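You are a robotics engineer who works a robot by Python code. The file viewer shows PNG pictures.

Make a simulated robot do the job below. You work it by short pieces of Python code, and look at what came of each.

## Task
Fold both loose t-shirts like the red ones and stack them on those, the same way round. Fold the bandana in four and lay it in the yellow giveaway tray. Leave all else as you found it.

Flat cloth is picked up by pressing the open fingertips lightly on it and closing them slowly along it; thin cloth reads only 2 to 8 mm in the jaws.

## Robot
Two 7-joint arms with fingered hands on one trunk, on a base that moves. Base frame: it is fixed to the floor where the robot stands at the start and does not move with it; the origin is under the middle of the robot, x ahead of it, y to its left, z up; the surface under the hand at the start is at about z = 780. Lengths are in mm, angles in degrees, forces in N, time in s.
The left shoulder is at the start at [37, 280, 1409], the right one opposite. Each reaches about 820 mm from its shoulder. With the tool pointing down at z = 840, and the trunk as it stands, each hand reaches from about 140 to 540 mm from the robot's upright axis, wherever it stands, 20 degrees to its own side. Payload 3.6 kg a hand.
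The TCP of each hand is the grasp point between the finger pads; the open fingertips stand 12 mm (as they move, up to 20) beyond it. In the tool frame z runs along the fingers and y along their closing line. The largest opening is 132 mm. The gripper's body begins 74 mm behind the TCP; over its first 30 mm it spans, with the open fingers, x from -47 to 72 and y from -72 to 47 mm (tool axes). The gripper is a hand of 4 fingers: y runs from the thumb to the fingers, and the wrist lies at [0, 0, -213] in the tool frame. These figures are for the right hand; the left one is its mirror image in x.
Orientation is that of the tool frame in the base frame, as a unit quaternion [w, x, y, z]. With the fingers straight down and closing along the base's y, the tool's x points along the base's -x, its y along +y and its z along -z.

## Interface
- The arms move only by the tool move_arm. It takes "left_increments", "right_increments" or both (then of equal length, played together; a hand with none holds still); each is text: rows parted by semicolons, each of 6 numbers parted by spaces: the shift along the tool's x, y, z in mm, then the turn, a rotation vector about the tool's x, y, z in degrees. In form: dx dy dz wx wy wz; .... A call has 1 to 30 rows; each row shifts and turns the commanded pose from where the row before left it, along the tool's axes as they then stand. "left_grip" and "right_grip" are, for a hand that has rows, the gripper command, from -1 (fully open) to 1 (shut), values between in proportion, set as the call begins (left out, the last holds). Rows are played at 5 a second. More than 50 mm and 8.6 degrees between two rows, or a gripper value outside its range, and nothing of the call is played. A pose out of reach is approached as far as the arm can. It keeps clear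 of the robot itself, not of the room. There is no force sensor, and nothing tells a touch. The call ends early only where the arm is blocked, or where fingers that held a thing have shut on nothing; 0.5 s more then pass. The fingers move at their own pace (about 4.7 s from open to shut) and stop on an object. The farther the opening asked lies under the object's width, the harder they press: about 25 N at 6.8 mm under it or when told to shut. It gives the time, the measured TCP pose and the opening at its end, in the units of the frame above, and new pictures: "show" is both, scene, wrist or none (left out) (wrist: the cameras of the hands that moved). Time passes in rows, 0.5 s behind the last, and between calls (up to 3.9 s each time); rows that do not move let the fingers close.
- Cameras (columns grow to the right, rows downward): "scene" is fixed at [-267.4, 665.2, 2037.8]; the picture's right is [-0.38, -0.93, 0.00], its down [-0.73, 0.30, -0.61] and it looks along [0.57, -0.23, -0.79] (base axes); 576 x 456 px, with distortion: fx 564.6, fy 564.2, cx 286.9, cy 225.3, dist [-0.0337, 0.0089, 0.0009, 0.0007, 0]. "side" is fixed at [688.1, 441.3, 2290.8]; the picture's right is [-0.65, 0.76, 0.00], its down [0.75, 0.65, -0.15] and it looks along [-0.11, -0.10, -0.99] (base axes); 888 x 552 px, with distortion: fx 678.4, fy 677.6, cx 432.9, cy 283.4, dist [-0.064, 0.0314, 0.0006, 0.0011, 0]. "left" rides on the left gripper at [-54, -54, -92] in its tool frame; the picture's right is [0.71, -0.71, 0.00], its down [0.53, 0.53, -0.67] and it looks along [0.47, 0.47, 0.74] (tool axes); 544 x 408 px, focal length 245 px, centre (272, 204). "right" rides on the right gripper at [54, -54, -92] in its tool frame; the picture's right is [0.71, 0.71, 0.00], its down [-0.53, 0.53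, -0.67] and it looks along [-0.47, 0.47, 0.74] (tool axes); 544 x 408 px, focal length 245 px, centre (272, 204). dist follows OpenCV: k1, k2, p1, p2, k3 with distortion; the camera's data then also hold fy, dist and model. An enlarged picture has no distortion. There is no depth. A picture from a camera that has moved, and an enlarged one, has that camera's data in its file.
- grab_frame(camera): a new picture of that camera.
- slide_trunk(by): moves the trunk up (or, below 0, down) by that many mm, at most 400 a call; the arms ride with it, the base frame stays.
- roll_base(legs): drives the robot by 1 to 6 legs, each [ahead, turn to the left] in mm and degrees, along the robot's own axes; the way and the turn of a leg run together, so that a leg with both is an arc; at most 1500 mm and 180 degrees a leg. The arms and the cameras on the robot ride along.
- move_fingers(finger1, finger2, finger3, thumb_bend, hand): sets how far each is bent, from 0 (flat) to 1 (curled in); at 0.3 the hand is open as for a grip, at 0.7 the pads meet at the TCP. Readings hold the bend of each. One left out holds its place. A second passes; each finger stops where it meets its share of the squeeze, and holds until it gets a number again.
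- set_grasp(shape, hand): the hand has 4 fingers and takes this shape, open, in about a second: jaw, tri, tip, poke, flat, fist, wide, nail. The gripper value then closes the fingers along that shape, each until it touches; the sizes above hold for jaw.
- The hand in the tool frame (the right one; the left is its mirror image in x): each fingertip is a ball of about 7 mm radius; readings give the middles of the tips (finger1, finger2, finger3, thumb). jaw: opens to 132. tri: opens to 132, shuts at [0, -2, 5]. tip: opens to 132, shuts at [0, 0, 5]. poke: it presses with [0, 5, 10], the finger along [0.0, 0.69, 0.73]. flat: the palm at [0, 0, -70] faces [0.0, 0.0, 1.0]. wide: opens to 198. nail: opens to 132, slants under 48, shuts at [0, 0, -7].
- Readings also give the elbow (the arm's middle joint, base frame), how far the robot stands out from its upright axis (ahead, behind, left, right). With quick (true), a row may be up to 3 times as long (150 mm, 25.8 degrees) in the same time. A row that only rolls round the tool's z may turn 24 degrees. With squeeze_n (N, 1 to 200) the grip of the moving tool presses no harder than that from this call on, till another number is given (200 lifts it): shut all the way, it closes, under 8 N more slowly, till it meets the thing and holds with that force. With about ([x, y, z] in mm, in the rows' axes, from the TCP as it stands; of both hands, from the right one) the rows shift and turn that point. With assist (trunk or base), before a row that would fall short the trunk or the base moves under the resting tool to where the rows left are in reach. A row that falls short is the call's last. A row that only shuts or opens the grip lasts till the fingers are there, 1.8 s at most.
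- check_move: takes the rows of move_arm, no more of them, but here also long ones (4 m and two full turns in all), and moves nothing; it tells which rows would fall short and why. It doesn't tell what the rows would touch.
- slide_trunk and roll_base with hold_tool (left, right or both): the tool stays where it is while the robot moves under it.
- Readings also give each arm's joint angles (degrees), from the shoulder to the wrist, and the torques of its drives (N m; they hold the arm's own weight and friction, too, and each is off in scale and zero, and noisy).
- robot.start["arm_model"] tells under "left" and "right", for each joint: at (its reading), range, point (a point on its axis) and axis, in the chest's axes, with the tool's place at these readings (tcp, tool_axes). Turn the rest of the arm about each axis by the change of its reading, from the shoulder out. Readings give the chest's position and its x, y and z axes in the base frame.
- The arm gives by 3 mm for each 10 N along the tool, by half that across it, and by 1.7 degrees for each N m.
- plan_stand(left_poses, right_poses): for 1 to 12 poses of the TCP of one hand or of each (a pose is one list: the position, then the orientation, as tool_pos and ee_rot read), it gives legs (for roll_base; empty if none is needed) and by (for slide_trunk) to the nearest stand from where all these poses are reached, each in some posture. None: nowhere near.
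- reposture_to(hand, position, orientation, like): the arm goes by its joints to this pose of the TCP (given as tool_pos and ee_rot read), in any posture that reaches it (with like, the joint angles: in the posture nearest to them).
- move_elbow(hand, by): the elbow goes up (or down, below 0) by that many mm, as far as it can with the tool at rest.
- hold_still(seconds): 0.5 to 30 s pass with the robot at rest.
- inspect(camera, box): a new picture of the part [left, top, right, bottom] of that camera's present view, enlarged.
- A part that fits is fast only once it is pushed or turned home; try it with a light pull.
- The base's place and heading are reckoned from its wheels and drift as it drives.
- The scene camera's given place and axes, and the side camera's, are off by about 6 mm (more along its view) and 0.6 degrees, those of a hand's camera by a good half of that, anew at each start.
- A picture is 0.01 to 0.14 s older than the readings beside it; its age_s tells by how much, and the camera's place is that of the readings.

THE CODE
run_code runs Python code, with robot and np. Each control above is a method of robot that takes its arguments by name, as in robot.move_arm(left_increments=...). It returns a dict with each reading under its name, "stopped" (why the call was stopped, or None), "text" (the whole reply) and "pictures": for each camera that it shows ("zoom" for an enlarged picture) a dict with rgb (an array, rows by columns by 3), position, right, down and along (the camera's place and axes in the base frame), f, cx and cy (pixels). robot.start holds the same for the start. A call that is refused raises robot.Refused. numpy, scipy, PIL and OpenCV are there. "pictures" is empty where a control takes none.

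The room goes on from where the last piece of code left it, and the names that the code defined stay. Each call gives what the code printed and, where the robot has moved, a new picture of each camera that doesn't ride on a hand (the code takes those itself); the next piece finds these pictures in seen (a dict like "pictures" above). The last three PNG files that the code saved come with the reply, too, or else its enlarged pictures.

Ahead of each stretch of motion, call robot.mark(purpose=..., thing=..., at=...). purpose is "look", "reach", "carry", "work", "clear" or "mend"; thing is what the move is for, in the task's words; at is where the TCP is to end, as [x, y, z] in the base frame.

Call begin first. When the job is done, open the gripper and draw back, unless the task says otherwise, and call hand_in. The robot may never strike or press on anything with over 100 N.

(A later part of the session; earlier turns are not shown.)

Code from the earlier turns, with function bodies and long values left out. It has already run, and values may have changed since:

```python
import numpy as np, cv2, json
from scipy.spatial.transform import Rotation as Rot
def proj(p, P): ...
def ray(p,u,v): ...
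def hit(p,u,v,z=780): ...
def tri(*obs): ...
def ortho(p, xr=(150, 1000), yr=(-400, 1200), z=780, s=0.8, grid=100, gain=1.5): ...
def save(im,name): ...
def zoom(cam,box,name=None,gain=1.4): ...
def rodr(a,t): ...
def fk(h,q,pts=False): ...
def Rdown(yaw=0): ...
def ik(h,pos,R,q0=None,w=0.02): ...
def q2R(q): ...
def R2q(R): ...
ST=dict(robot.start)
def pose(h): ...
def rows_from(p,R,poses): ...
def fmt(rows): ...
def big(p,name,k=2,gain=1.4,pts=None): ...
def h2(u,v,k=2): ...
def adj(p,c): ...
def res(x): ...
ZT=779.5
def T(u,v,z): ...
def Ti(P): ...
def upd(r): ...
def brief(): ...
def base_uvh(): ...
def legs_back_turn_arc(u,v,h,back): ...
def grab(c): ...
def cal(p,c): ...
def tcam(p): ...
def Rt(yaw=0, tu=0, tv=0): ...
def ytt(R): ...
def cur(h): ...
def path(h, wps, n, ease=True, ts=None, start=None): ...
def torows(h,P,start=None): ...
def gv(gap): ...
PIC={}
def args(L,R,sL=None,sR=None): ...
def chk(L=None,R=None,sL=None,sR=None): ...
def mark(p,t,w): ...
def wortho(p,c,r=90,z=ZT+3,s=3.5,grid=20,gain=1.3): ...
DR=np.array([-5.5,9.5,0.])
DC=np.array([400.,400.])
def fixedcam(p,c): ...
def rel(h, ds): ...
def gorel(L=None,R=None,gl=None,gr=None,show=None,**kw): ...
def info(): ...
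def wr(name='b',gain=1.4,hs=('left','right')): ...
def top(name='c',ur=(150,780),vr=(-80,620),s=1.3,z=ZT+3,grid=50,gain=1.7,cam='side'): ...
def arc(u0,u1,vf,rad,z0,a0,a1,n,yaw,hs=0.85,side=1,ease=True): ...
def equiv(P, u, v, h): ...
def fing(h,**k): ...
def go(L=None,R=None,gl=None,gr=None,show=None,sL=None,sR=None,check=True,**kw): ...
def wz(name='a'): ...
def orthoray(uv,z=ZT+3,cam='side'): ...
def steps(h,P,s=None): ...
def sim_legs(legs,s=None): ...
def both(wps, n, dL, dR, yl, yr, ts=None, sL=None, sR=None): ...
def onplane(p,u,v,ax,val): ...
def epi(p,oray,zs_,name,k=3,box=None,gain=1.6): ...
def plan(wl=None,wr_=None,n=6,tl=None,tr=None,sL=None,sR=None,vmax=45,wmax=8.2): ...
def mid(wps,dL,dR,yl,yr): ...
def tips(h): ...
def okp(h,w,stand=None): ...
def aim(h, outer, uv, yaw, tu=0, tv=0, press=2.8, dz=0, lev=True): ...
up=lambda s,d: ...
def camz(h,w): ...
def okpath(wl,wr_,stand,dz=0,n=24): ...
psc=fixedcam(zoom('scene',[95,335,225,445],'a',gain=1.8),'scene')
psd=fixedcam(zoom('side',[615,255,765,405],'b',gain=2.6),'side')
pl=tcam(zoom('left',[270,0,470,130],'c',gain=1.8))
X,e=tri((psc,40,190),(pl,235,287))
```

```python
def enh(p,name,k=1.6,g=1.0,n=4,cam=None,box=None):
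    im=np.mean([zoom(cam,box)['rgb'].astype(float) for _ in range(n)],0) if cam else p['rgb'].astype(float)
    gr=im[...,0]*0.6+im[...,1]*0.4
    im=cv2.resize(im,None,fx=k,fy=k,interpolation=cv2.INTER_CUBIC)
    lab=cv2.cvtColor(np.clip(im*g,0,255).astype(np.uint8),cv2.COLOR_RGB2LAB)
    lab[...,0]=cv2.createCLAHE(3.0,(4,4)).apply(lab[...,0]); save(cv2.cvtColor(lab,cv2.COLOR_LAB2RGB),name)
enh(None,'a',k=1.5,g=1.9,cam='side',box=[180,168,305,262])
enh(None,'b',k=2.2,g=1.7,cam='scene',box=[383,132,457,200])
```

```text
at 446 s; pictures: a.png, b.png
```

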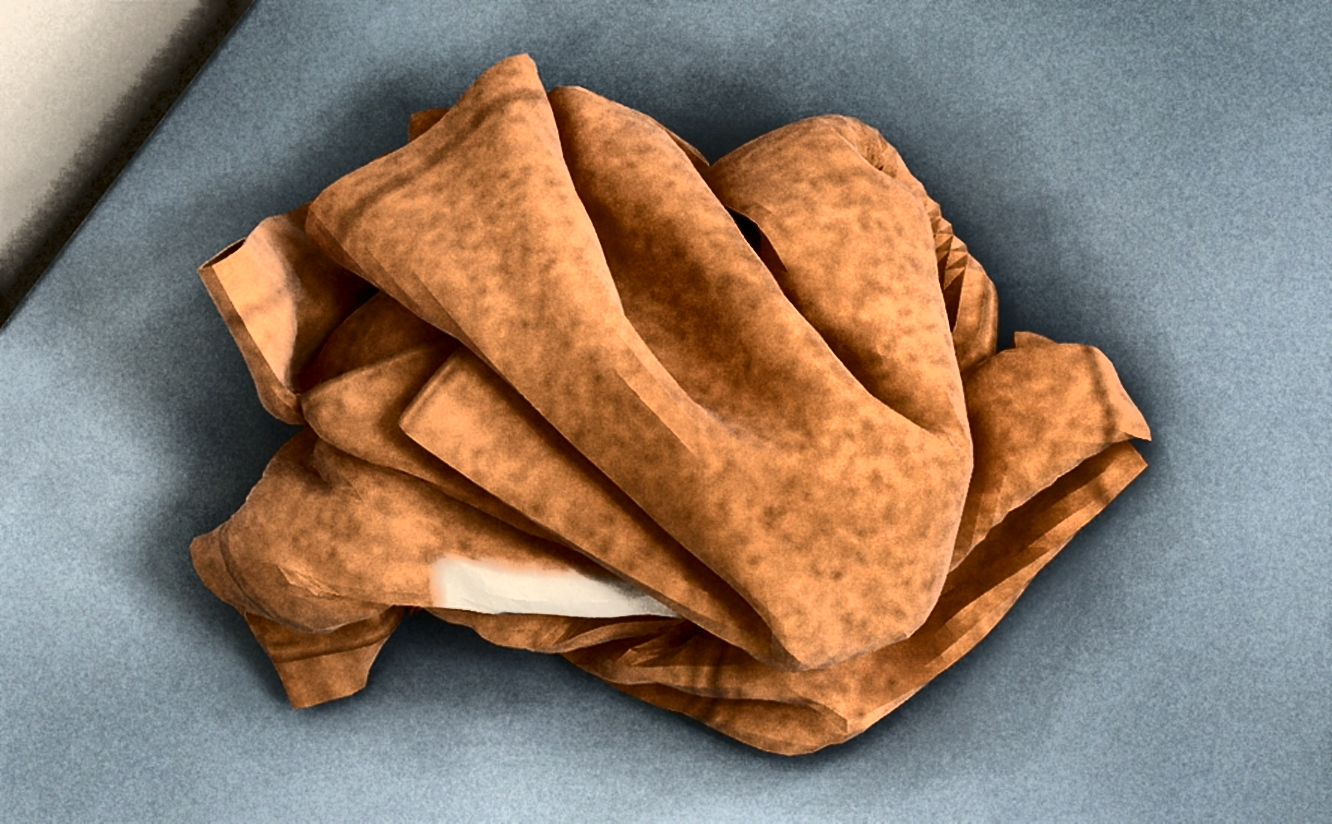

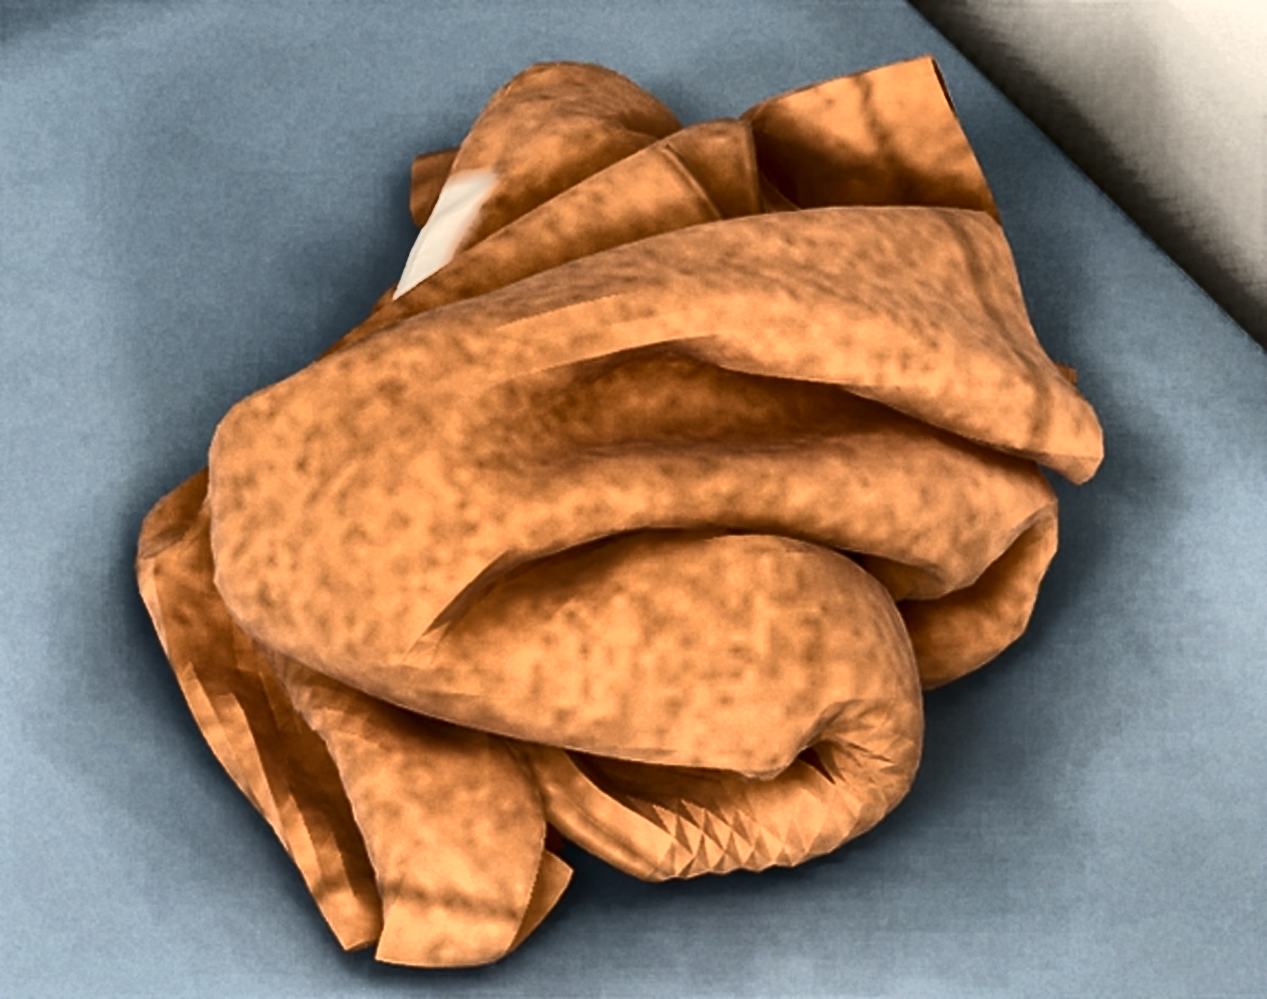

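```python
psd=fixedcam(zoom('side',[180,168,305,262]),'side'); psc=fixedcam(zoom('scene',[383,132,457,200]),'scene')
for n,a,b in [('sq corner',(400,428),(668,141)),('top near tip',(525,55),(1090,470)),('top far',(310,208),(990,213)),('cuff R',(198,268),(932,57)),('cuff L1',(1150,438),(377,960)),('cuff L2',(1146,462),(345,948)),('next',(303,400),(752,118)),('print',(435,562),(497,172))]:
    X,e=tri((psd,a[0]/1.5,a[1]/1.5),(psc,b[0]/2.2,b[1]/2.2)); print(n,X.round(0),np.round(e,1))
am=robot.start['arm_model']['right']; print(am)
print(ST['chest position'],ST['chest axes'],ST['right_elbow'],ST['right_joint angles'])
```

```text
sq corner [ 708. -228.  857.] [2. 2.]
top near tip [ 612. -272.  828.] [4.3 4.3]
top far [ 675. -291.  836.] [2.5 2.5]
cuff R [ 705. -295.  854.] [3.6 3.6]
cuff L1 [596. -94. 788.] [2.6 2.6]
cuff L2 [602. -91. 787.] [2.9 2.9]
next [ 716. -259.  843.] [2.2 2.2]
print [ 730. -206.  839.] [2.9 2.9]
{'at': [32.88, 7.86, -24.52, 86.97, 22.86, -111.46, -53.91], 'range': [[-66.0, 170.0], [-23.0, 147.0], [-147.0, 147.0], [2.0, 144.0], [-164.0, 164.0], [-115.0, 115.0], [-172.0, 172.0]], 'point': [[18.7, -214.6, 1.5], [29.7, -281.7, 4.6], [79.9, -290.1, -74.0], [218.3, -293.6, -245.4], [302.3, -246.5, -237.2], [450.0, -139.1, -166.6], [449.8, -139.3, -221.6]], 'axis': [[-0.0003, -0.9553, 0.2955], [-0.8393, -0.1604, -0.5195], [0.5365, -0.0899, -0.8391], [0.4283, -0.8277, 0.3626], [0.7544, 0.5484, 0.3607], [0.5879, -0.8089, 0.0002], [-0.0044, -0.0034, -1.0]], 'slides': [False, False, False, False, False, False, False], 'tcp': [449.1, -139.9, -379.5], 'tool_axes': [[-1.0, 0.0015, 0.0044], [0.0015, 1.0, -0.0034], [-0.0044, -0.0034, -1.0]]}
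[-90.2, 567.0, 1070.8] [[0.9183, 0.3905, -0.0649], [-0.3913, 0.9203, -0.0002], [0.0597, 0.0256, 0.9979]] [364.0, 366.1, 1120.0] [92.3, 40.3, -71.1, 78.9, 94.8, -93.4, 54.4]
at 446 s; pictures: 825_zoom.png, 826_zoom.png
```

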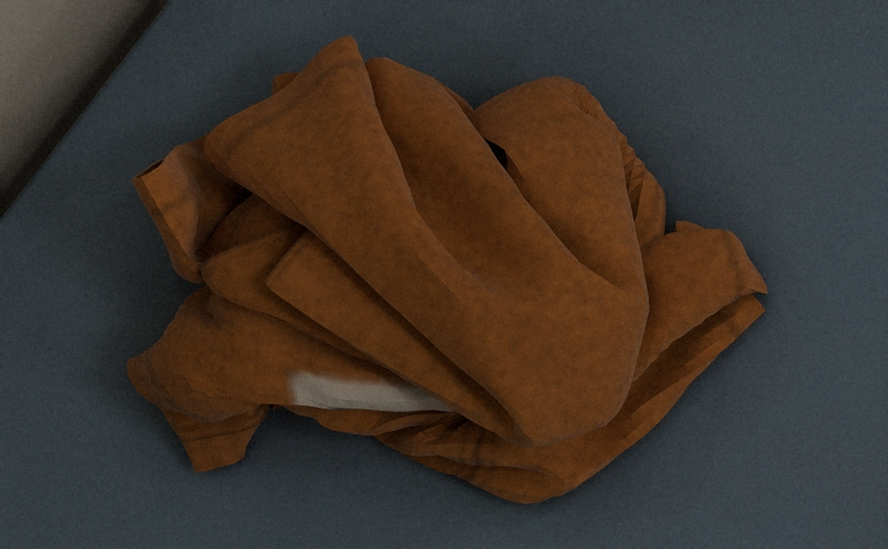

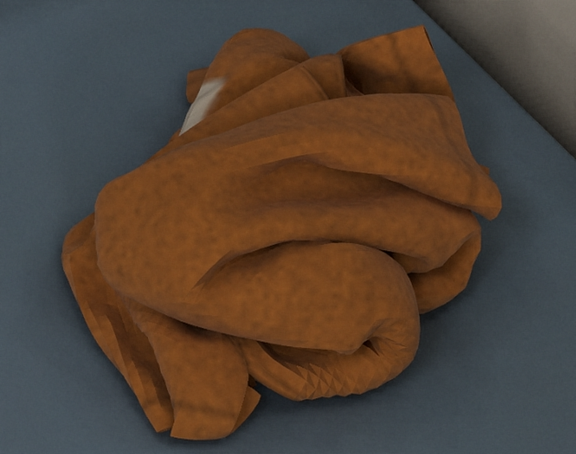

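```python
legs=legs_back_turn_arc(-45,295,-10,260); print(legs,sim_legs(legs))
mark('reach','orange t-shirt: near cuff',[456,77,925])
r=upd(robot.roll_base(legs=legs)); brief(); print({k:r[k] for k in r if k not in robot.start and 'allow' not in k})
_,R=plan(None,[[545,-50,890,-25,14,0],[596,-112,848,0,25,0]],n=8)
L=path('left',[[380,480,930,-30,10,0]],len(R)); print(steps('left',L))
mark('reach','orange t-shirt: near cuff',R[-1])
go(L,R,show='wrist'); brief()
big(PIC['right'],'a',k=2,gain=1.5); save(wortho(PIC['right'],(615,-125),r=80,z=ZT+12,s=4.5),'b')
```

```text
[[-260, 0], [0, -83.11018918815833], [331.0016006117601, 55.6960835591332]] [-45. 295. -10.]
left uvz [558.2 242.2 930. ] zaxis [ 0.  0. -1.] yaw -97.9 gap 85.1 q [102.7, 18.4, -83.8, 37.6, -76.2, 90.4, -137.0] elbow [ 354.  448. 1136.]
right uvz [446.1  53.  925. ] zaxis [ 0.  0. -1.] yaw -98.2 gap 34.4 q [92.2, 40.4, -71.0, 79.2, 94.6, -93.5, 54.6] elbow [ 226. -134. 1120.]
t 454.3 base uv [-49.8 293.5] h -11.9 chest [ -34.  290. 1071.] bow 3.7 stopped None
{}
(np.float64(22.9), np.float64(5.3))
left uvz [379.9 480.5 930. ] zaxis [ 0.17 -0.   -0.99] yaw -29.7 gap 85.1 q [101.5, 80.8, -88.0, 133.0, -85.6, 76.9, -35.7] elbow [ 275.  757. 1194.]
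right uvz [ 596.8 -112.1  847.2] zaxis [ 0.42 -0.   -0.91] yaw 0.0 gap 34.4 q [81.3, 39.6, -70.0, 48.4, 80.9, -62.1, -75.4] elbow [ 219. -148. 1062.]
t 458.2 base uv [-49.7 293.4] h -11.9 chest [ -34.  290. 1071.] bow 3.7 stopped None
at 458 s; pictures: scene, side, a.png, b.png
```

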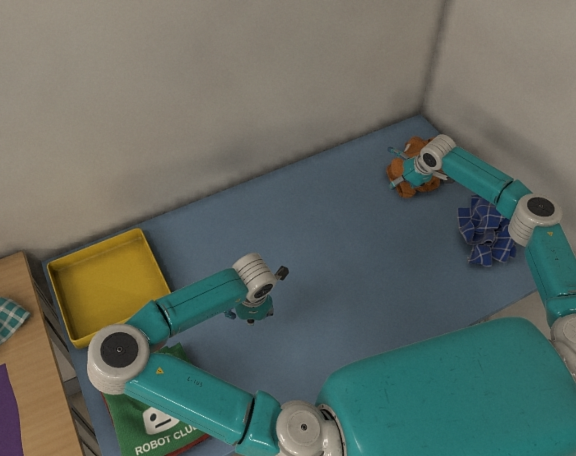

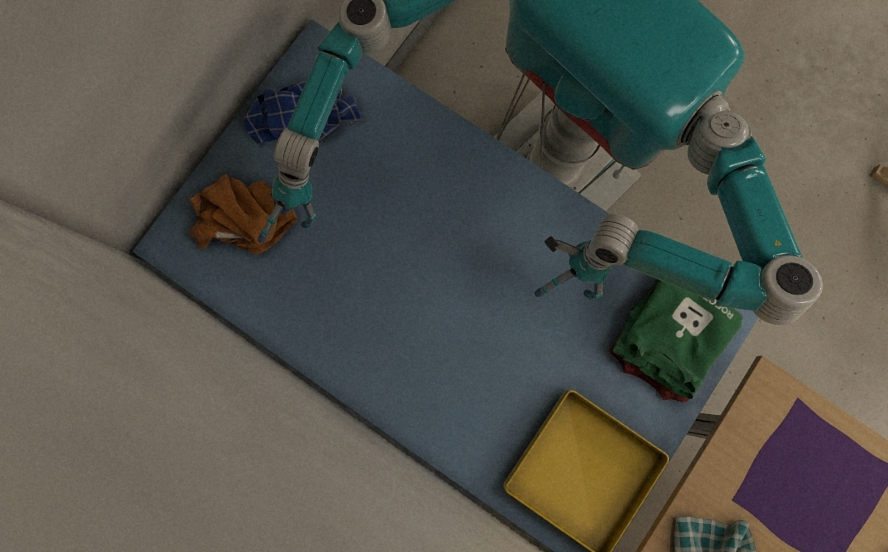

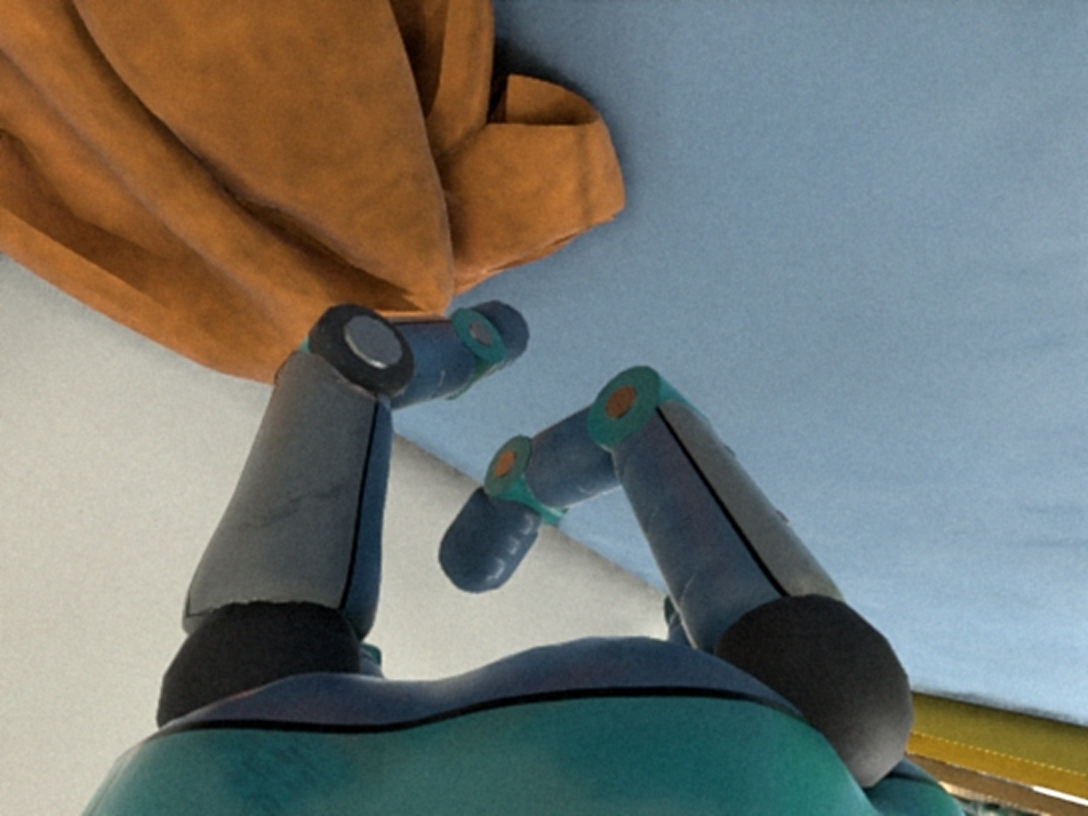

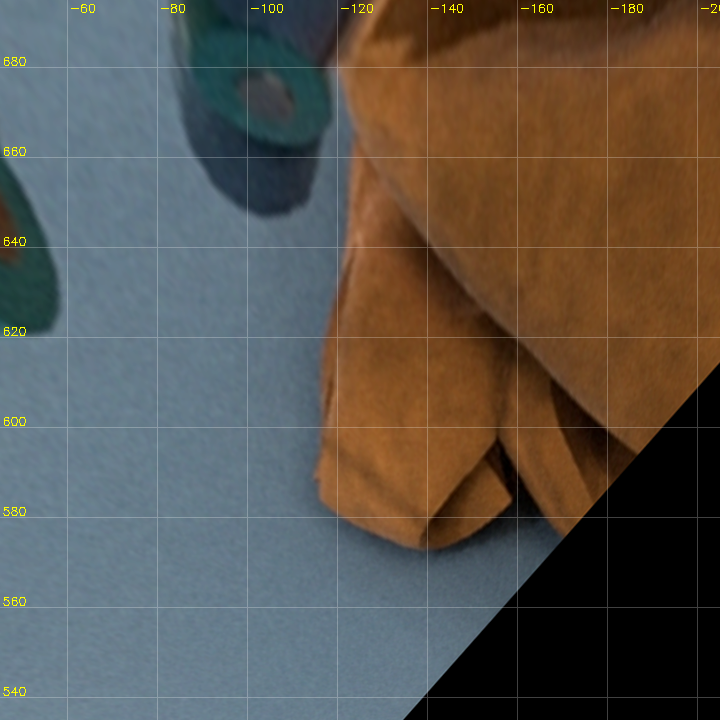

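```python
print(DC,DR)
def showtips(name='a',cam='side'):
    ims=[]
    for h in('left','right'):
        p0=fixedcam(grab(cam),cam); c=proj(p0,cur(h)[:3]); w=60
        x0=int(np.clip(c[0]-w,0,p0['rgb'].shape[1]-2*w)); y0=int(np.clip(c[1]-w*.62,0,p0['rgb'].shape[0]-1.24*w))
        p=fixedcam(zoom(cam,[x0,y0,x0+2*w,y0+int(1.24*w)]),cam); ZT_[h,cam]=p
        ims.append(big(p,None,1,2.2,pts=tips(h)))
        print(h,proj(p,tips(h)).round(0).tolist())
    save(np.vstack(ims),name)
ZT_={}
showtips('a'); showtips('b','scene')
```

```text
[400. 400.] [-2.5  0.6  0. ]
left [[140.0, 405.0], [508.0, 405.0], [431.0, 256.0], [423.0, 250.0]]
right [[423.0, 242.0], [557.0, 363.0], [236.0, 468.0], [416.0, 265.0]]
left [[311.0, 25.0], [209.0, 230.0], [299.0, 166.0], [314.0, 234.0]]
right [[303.0, 186.0], [233.0, 259.0], [224.0, 82.0], [306.0, 227.0]]
at 458 s; pictures: a.png, b.png
```

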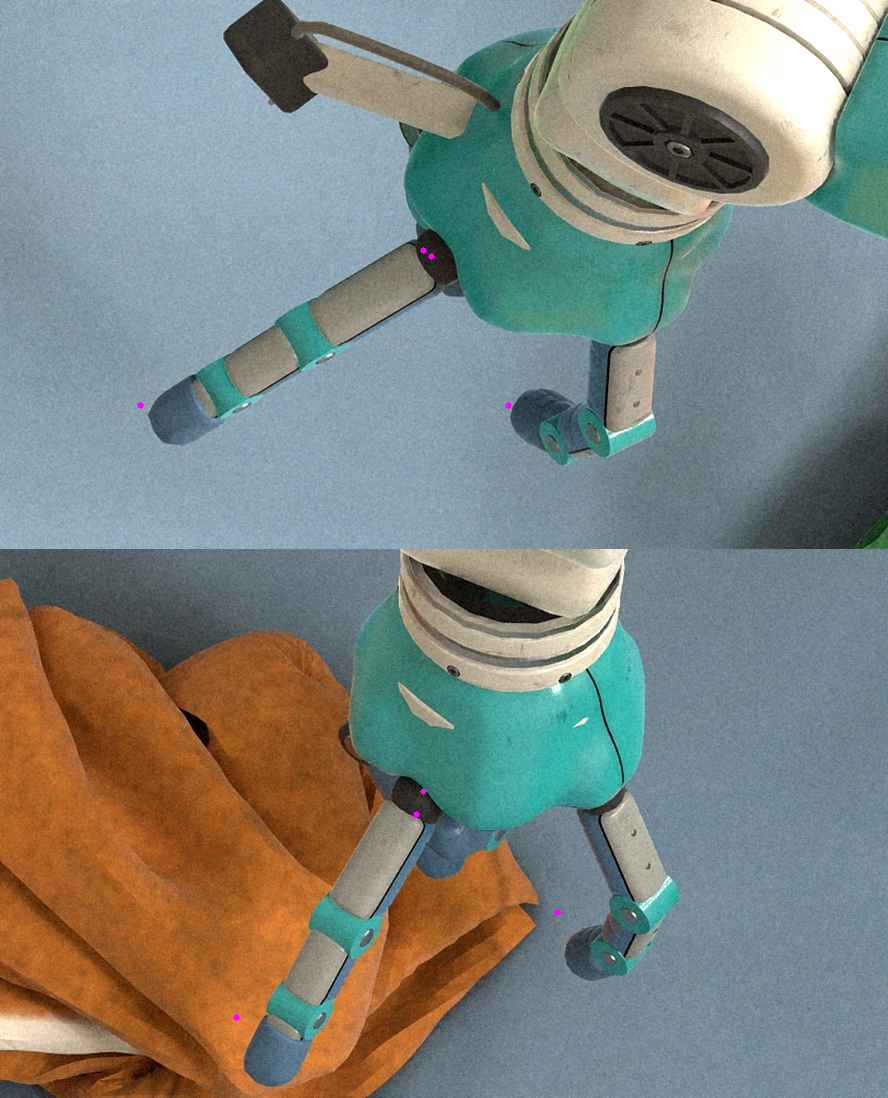

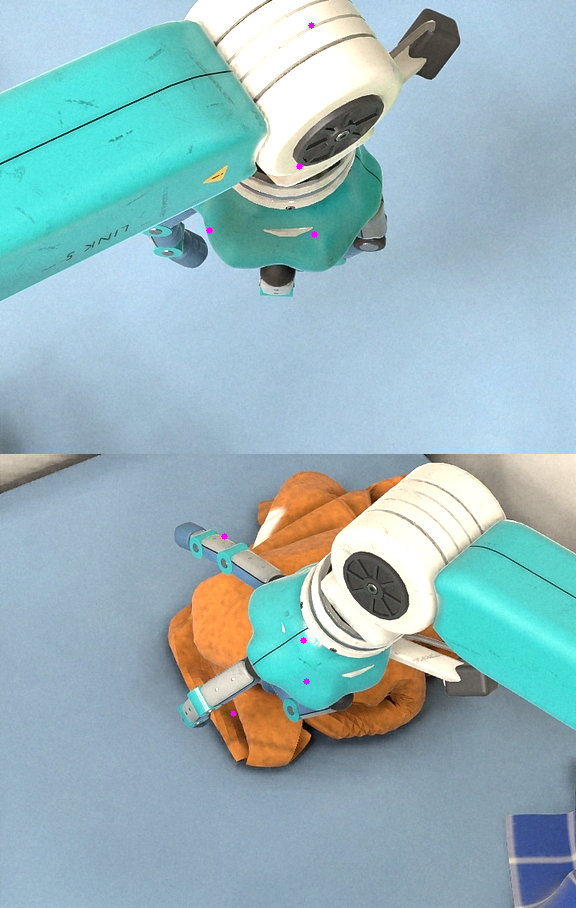

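```python
def fitDR(obs):
    global DR
    A=np.array([hit(ZT_[h,c],x,y,tips(h)[i][2])[:2] for h,c,i,x,y in obs]); B=np.array([tips(h)[i][:2] for h,c,i,x,y in obs])
    R0=Rot.from_euler('z',DR[2],degrees=True).as_matrix()[:2,:2]; W=(A-DC-DR[:2])@R0+DC   # back to the world
    a,b=W-W.mean(0),B-B.mean(0); th=np.arctan2((a[:,0]*b[:,1]-a[:,1]*b[:,0]).sum(),(a*b).sum())
    R1=Rot.from_euler('z',th).as_matrix()[:2,:2]; t=B.mean(0)-((W.mean(0)-DC)@R1.T+DC)
    DR=np.array([t[0],t[1],np.degrees(th)]); print('DR',DR.round(2),'res',((W-DC)@R1.T+DC+t-B).round(1).tolist())
fitDR([('left','side',0,176,416),('left','side',1,536,414),('right','side',1,590,405),('right','side',2,272,511)])
psd=fixedcam(zoom('side',[180,168,305,262]),'side')
top('a',ur=(535,695),vr=(-205,-45),s=4.5,z=ZT+12,grid=20,gain=1.9);
```

```text
DR [-0.17 -9.6  -0.88] res [[-0.4, -1.5], [1.6, -2.5], [-0.0, 2.5], [-1.2, 1.5]]
at 458 s; pictures: a.png
```

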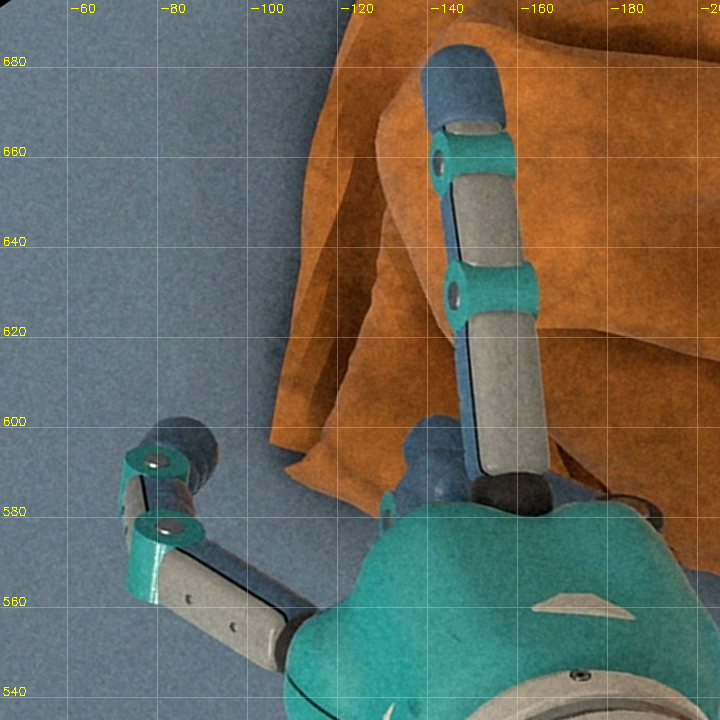

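```python
fing('right',finger2=0.595,thumb_bend=0.595)
sR=aim('right',1,(594,-113),0,31,0,lev=False,press=1.0); print(np.round(sR,1))
mark('reach','orange t-shirt: near cuff',sR)
_,R=plan(None,[[sR[0]-3,sR[1],sR[2]+24,0,30,0],sR],n=5); go(None,R); print(tips('right')[1::2].round(1))
fing('right',finger2=0.74,thumb_bend=0.735); PIC['right']=grab('right'); big(PIC['right'],'a',k=1.5);
```

```text
right [1.0, 0.59, 0.01, 0.59] [[-17.0, 0.0, -37.5], [-0.5, 24.9, 5.1], [-98.3, -0.5, -10.5], [-0.5, -25.0, 5.0]]
[ 590.9 -137.9  791.     0.    31.     0. ]
[[ 593.  -112.9  787. ]
 [ 594.  -162.2  787.3]]
right [1.0, 0.68, 0.01, 0.72] [[-17.0, 0.0, -37.5], [-0.4, 10.2, 6.4], [-98.3, -0.5, -10.5], [0.0, -6.8, 4.9]]
at 462 s; pictures: scene, side, a.png
```

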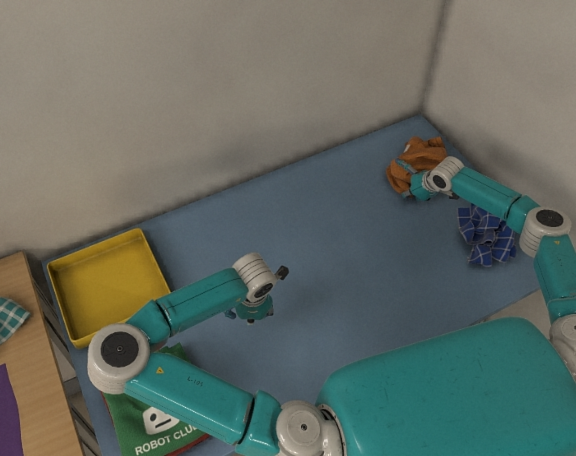

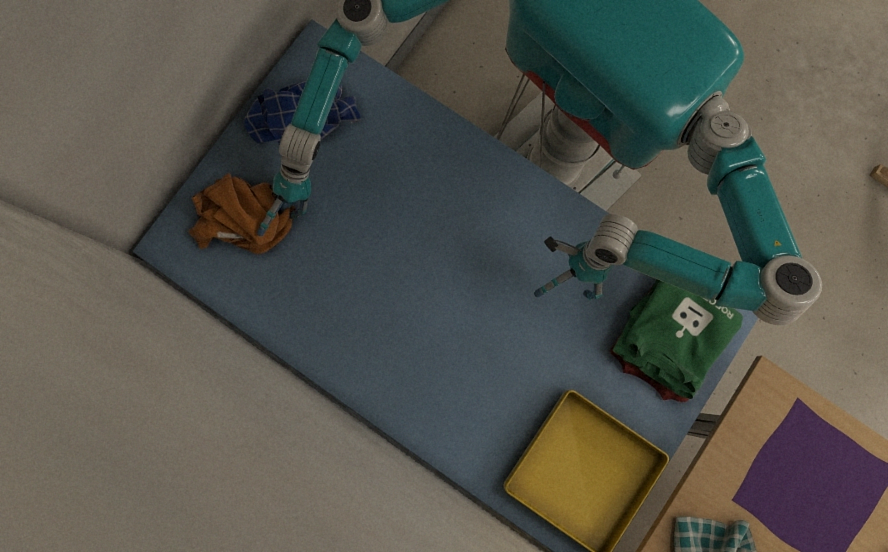

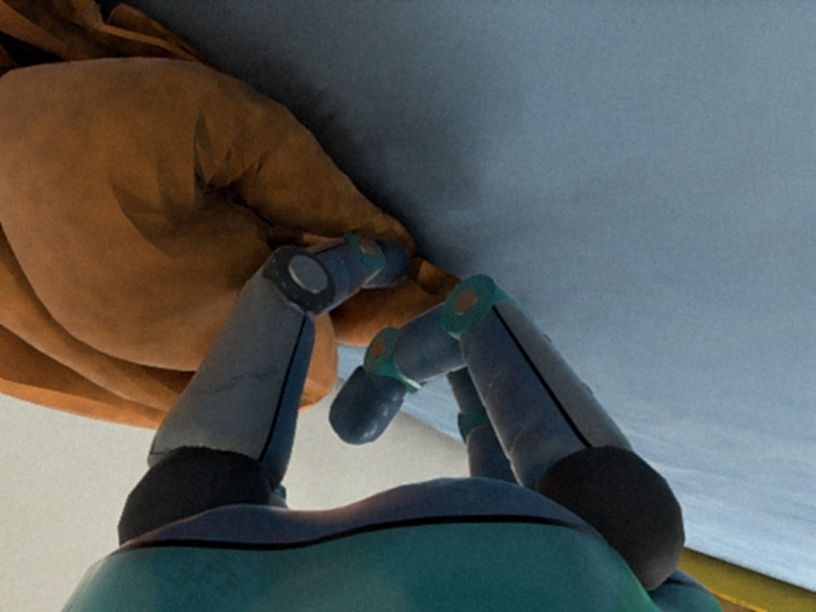

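```python
mark('carry','orange t-shirt: lift it so that it hangs',[490,180,1440])
_,R=plan(None,[[592,-105,860,0,33,0],[570,10,990,0,40,0],[490,170,1130,0,48,0]],n=10,sR=sR)
go(None,R,sR=sR); brief()
r=upd(robot.slide_trunk(by=320)); brief()
big(grab('scene'),'a',k=2)
None
```

```text
left uvz [380.8 480.2 929.8] zaxis [ 0.17  0.   -0.98] yaw -29.7 gap 85.1 q [101.6, 80.7, -87.9, 132.7, -85.5, 77.0, -35.9] elbow [ 276.  757. 1193.]
right uvz [ 489.9  170.4 1130.1] zaxis [ 0.74  0.   -0.67] yaw -0.0 gap 32.6 q [110.4, 37.8, -66.1, 94.9, 66.8, -84.1, -19.0] elbow [ 220.  -90. 1213.]
t 466.7 base uv [-49.8 293.4] h -11.9 chest [ -34.  290. 1070.] bow 3.7 stopped None
left uvz [ 380.7  480.3 1248.3] zaxis [ 0.17  0.   -0.98] yaw -29.7 gap 85.1 q [73.3, 73.8, -58.4, 129.3, -90.5, 91.9, -36.9] elbow [ 281.  763. 1440.]
right uvz [ 490.3  170.1 1449.1] zaxis [ 0.74  0.   -0.67] yaw -0.1 gap 32.6 q [97.7, 30.9, -53.3, 91.5, 57.2, -92.1, -26.3] elbow [ 227.  -77. 1485.]
t 471.5 base uv [-49.8 293.4] h -11.9 chest [ -47.  293. 1391.] bow 0.0 stopped None
at 472 s; pictures: scene, side, a.png
```

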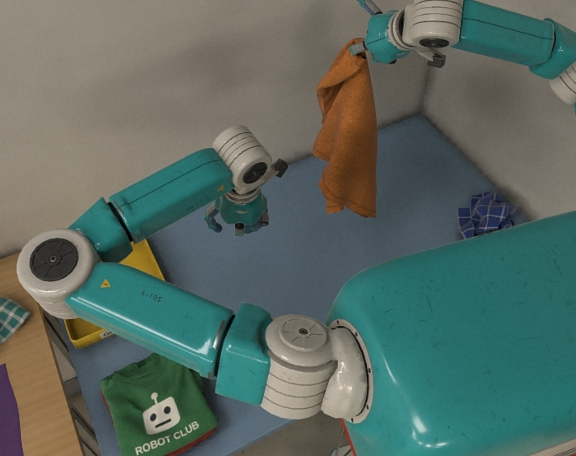

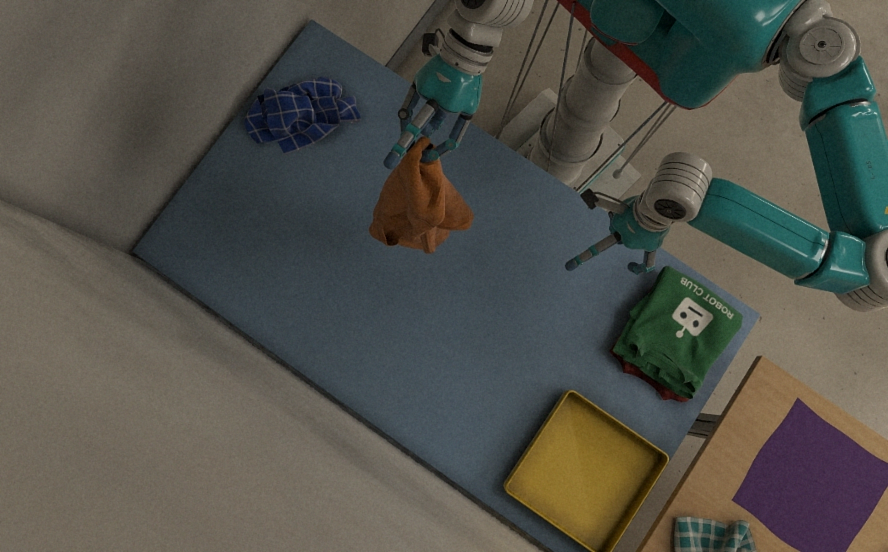

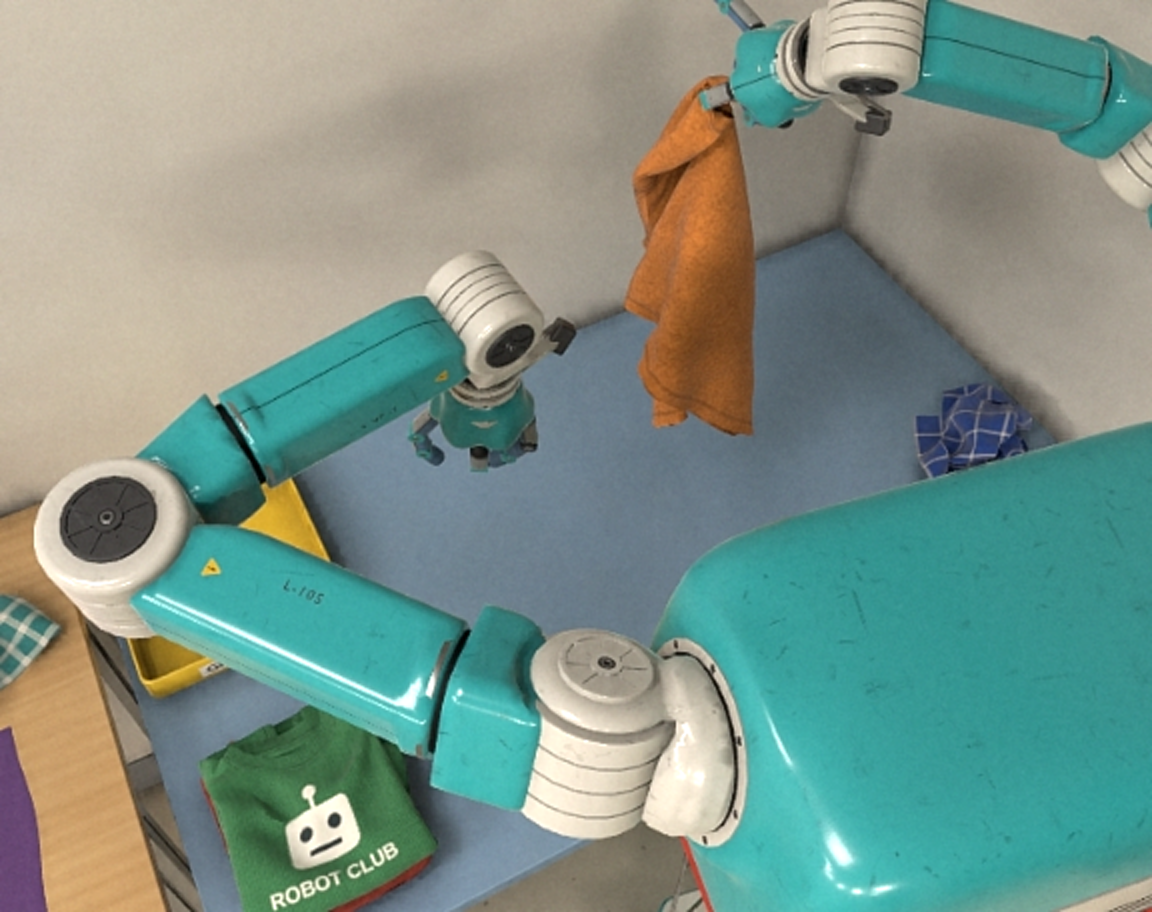

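```python
def avg(cam,box,n=4):
    ps=[zoom(cam,box) for _ in range(n)]; p=dict(ps[0]); p['rgb']=np.mean([q['rgb'].astype(float) for q in ps],0)
    return fixedcam(p,cam) if cam in('side','scene') else tcam(p)
def cl(p,k=1.6,g=1.8):
    im=cv2.resize(p['rgb'].astype(float),None,fx=k,fy=k,interpolation=cv2.INTER_CUBIC)
    lab=cv2.cvtColor(np.clip(im*g,0,255).astype(np.uint8),cv2.COLOR_RGB2LAB); lab[...,0]=cv2.createCLAHE(2.5,(4,4)).apply(lab[...,0]); return cv2.cvtColor(lab,cv2.COLOR_LAB2RGB)
pa=avg('scene',[285,30,405,130]); pb=avg('scene',[285,125,405,225]); save(np.vstack([cl(pa,1.4,1.6),cl(pb,1.4,1.6)]),'a')
pc=avg('side',[345,125,505,265]); save(cl(pc,1.3,2.2),'b')
for h in('left','right'): PIC[h]=grab(h)
wr('c',gain=1.5)
```

```text
at 472 s; pictures: a.png, b.png, c.png
```

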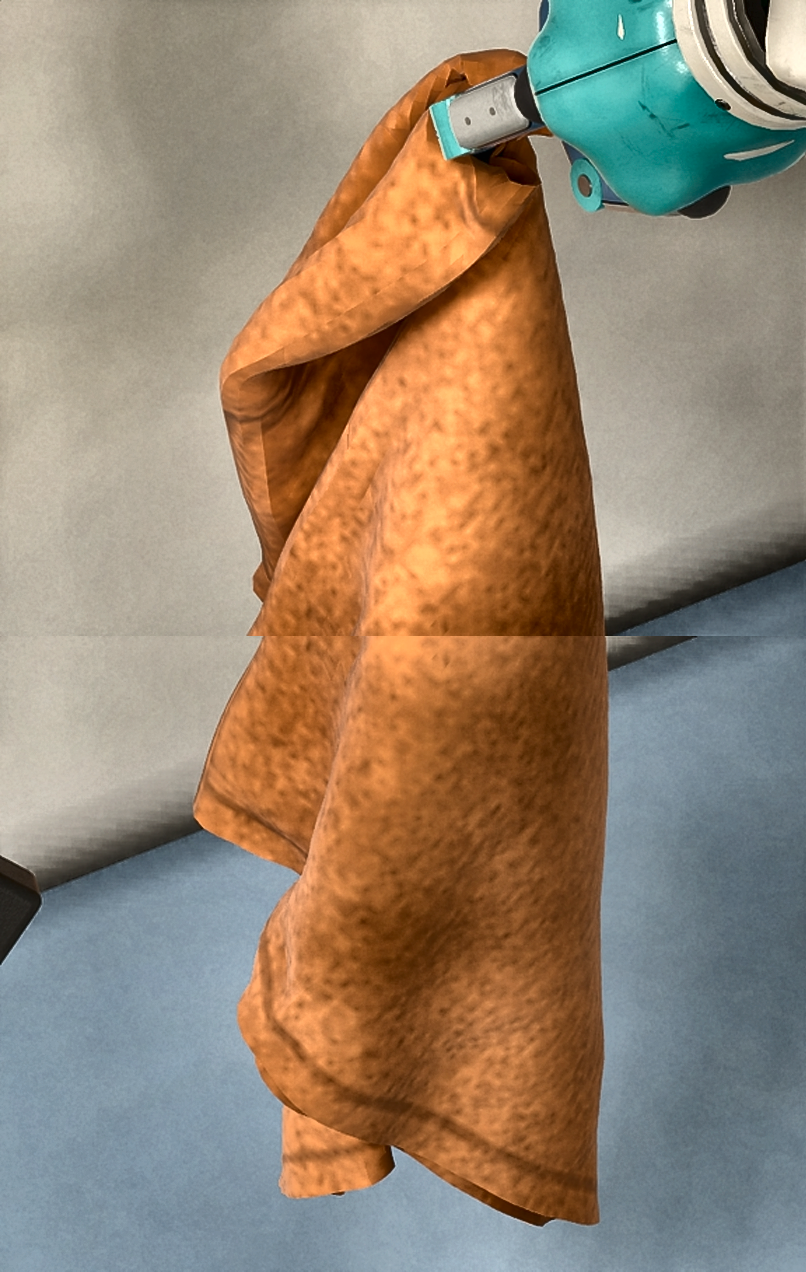

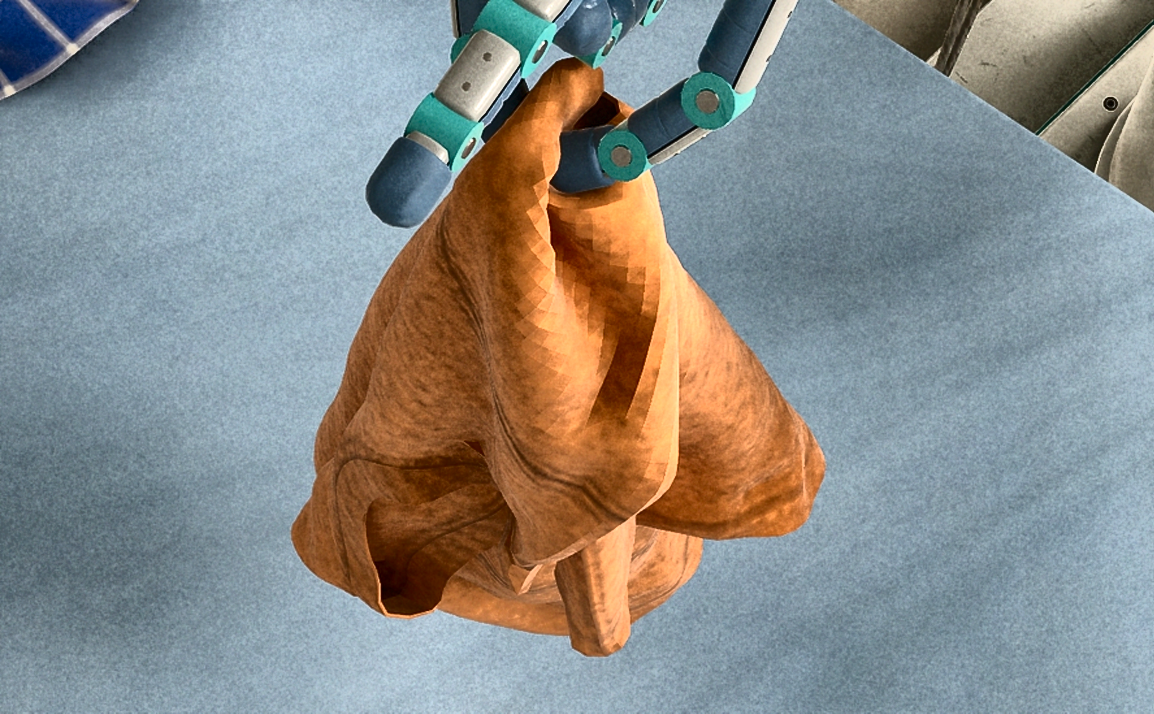

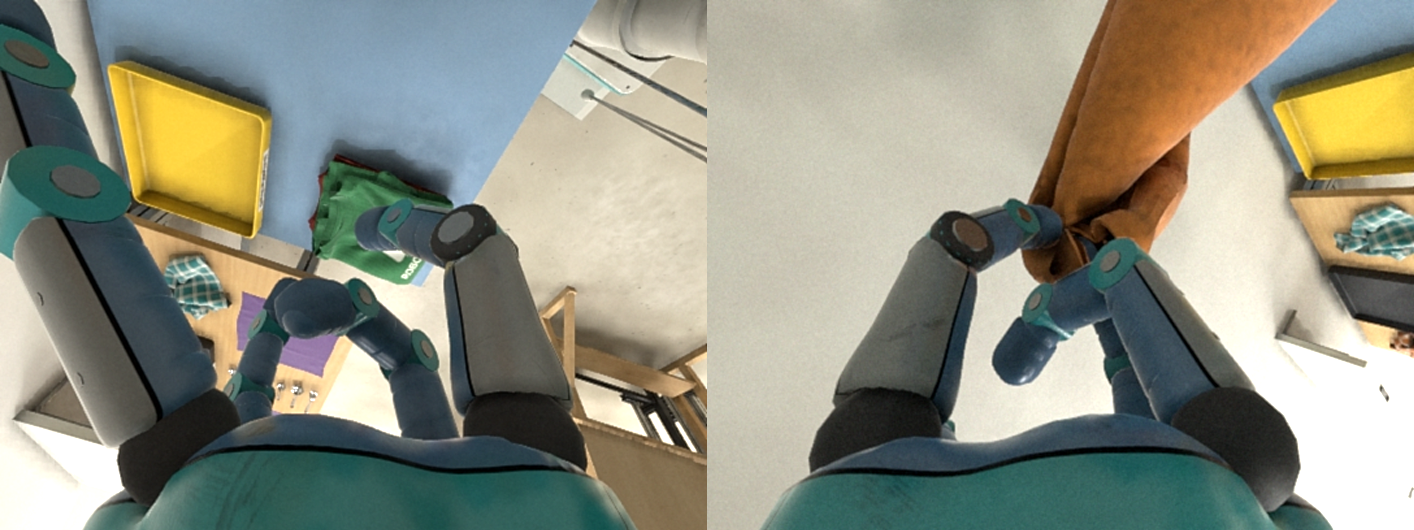

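```python
def P2(p,x,y,k): return (p,(x+.5)/k-.5,(y+.5)/k-.5)
H=pa['rgb'].shape[0]*1.4; print(H)
for n,a,b in [('A',P2(pb,197,820-H,1.4),P2(pc,600,655,1.3)),('A alt',P2(pb,197,820-H,1.4),P2(pc,822,470,1.3)),('lobe',P2(pb,240,1020-H,1.4),P2(pc,822,470,1.3)),('shoulder',P2(pa,222,385,1.4),P2(pc,675,480,1.3)),('neck',P2(pa,254,590,1.4),P2(pc,400,615,1.3)),('cuff2',P2(pb,283,1195-H,1.4),P2(pc,690,580,1.3))]:
    X,e=tri(a,b); print(n,X.round(0),np.round(e,1))
im=cl(pc,1.3,2.2)
for (x,y),col in(((197,820-H),(255,0,255)),((240,1020-H),(0,255,255)),((598,1222-H),(0,255,0)),((283,1195-H),(255,255,255))):
    for z in range(800,1250,50):
        u,v=proj(pc,hit(*P2(pb,x,y,1.4),z)); c=(int(u*1.3),int(v*1.3)); cv2.circle(im,c,3,col,-1); cv2.putText(im,str(z),(c[0]+4,c[1]),cv2.FONT_HERSHEY_SIMPLEX,0.4,col,1)
save(im,'a')
```

```text
635.5999999999999
A [ 550.  231. 1163.] [1.5 1.5]
A alt [ 478.  269. 1246.] [6.3 6.3]
lobe [ 458.  262. 1167.] [6.1 6.1]
shoulder [ 527.  242. 1356.] [0.9 0.9]
neck [ 585.  182. 1207.] [8.5 8.5]
cuff2 [ 486.  227. 1026.] [1.7 1.7]
at 472 s; pictures: a.png
```

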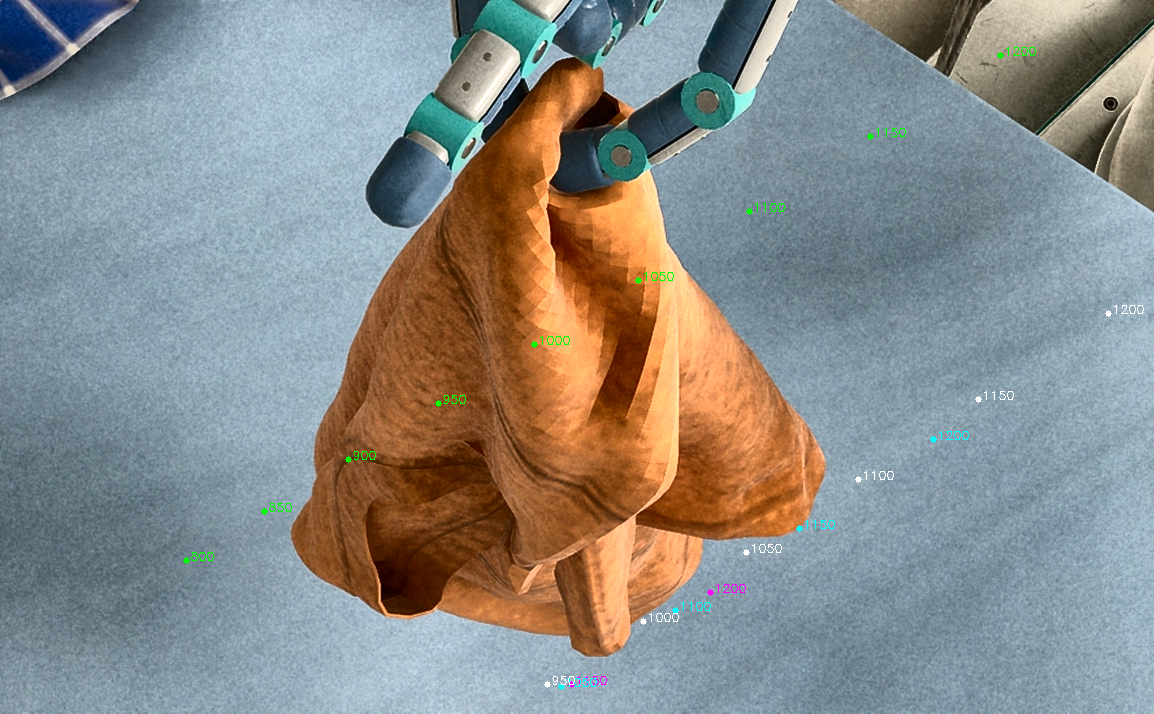

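```python
for w in([470,430,1100,-60,15,-65],[470,420,1100,-60,25,-55],[460,420,1110,-45,30,-50]):
    L,_=plan([w],None,8)
    if chk(L): break
print(w); mark('reach','orange t-shirt: other cuff',w)
go(L,None,show='wrist'); brief()
big(PIC['left'],'a',k=2,gain=1.5)
pl=avg('left',[130,0,400,200]); save(cl(pl,2,1.5),'b')
```

```text
[470, 430, 1100, -60, 15, -65]
left uvz [ 470.   429.8 1101.6] zaxis [ 0.21 -0.9  -0.39] yaw -70.1 gap 85.1 q [21.3, 58.9, -35.8, 96.3, -57.3, 37.7, -145.0] elbow [ 195.  787. 1242.]
right uvz [ 490.2  170.1 1450.1] zaxis [ 0.74  0.   -0.67] yaw -0.1 gap 32.6 q [97.8, 30.9, -53.2, 91.4, 57.2, -92.1, -26.3] elbow [ 227.  -77. 1486.]
t 474.8 base uv [-49.8 293.4] h -11.9 chest [ -47.  293. 1391.] bow 0.0 stopped None
at 475 s; pictures: scene, side, a.png, b.png
```

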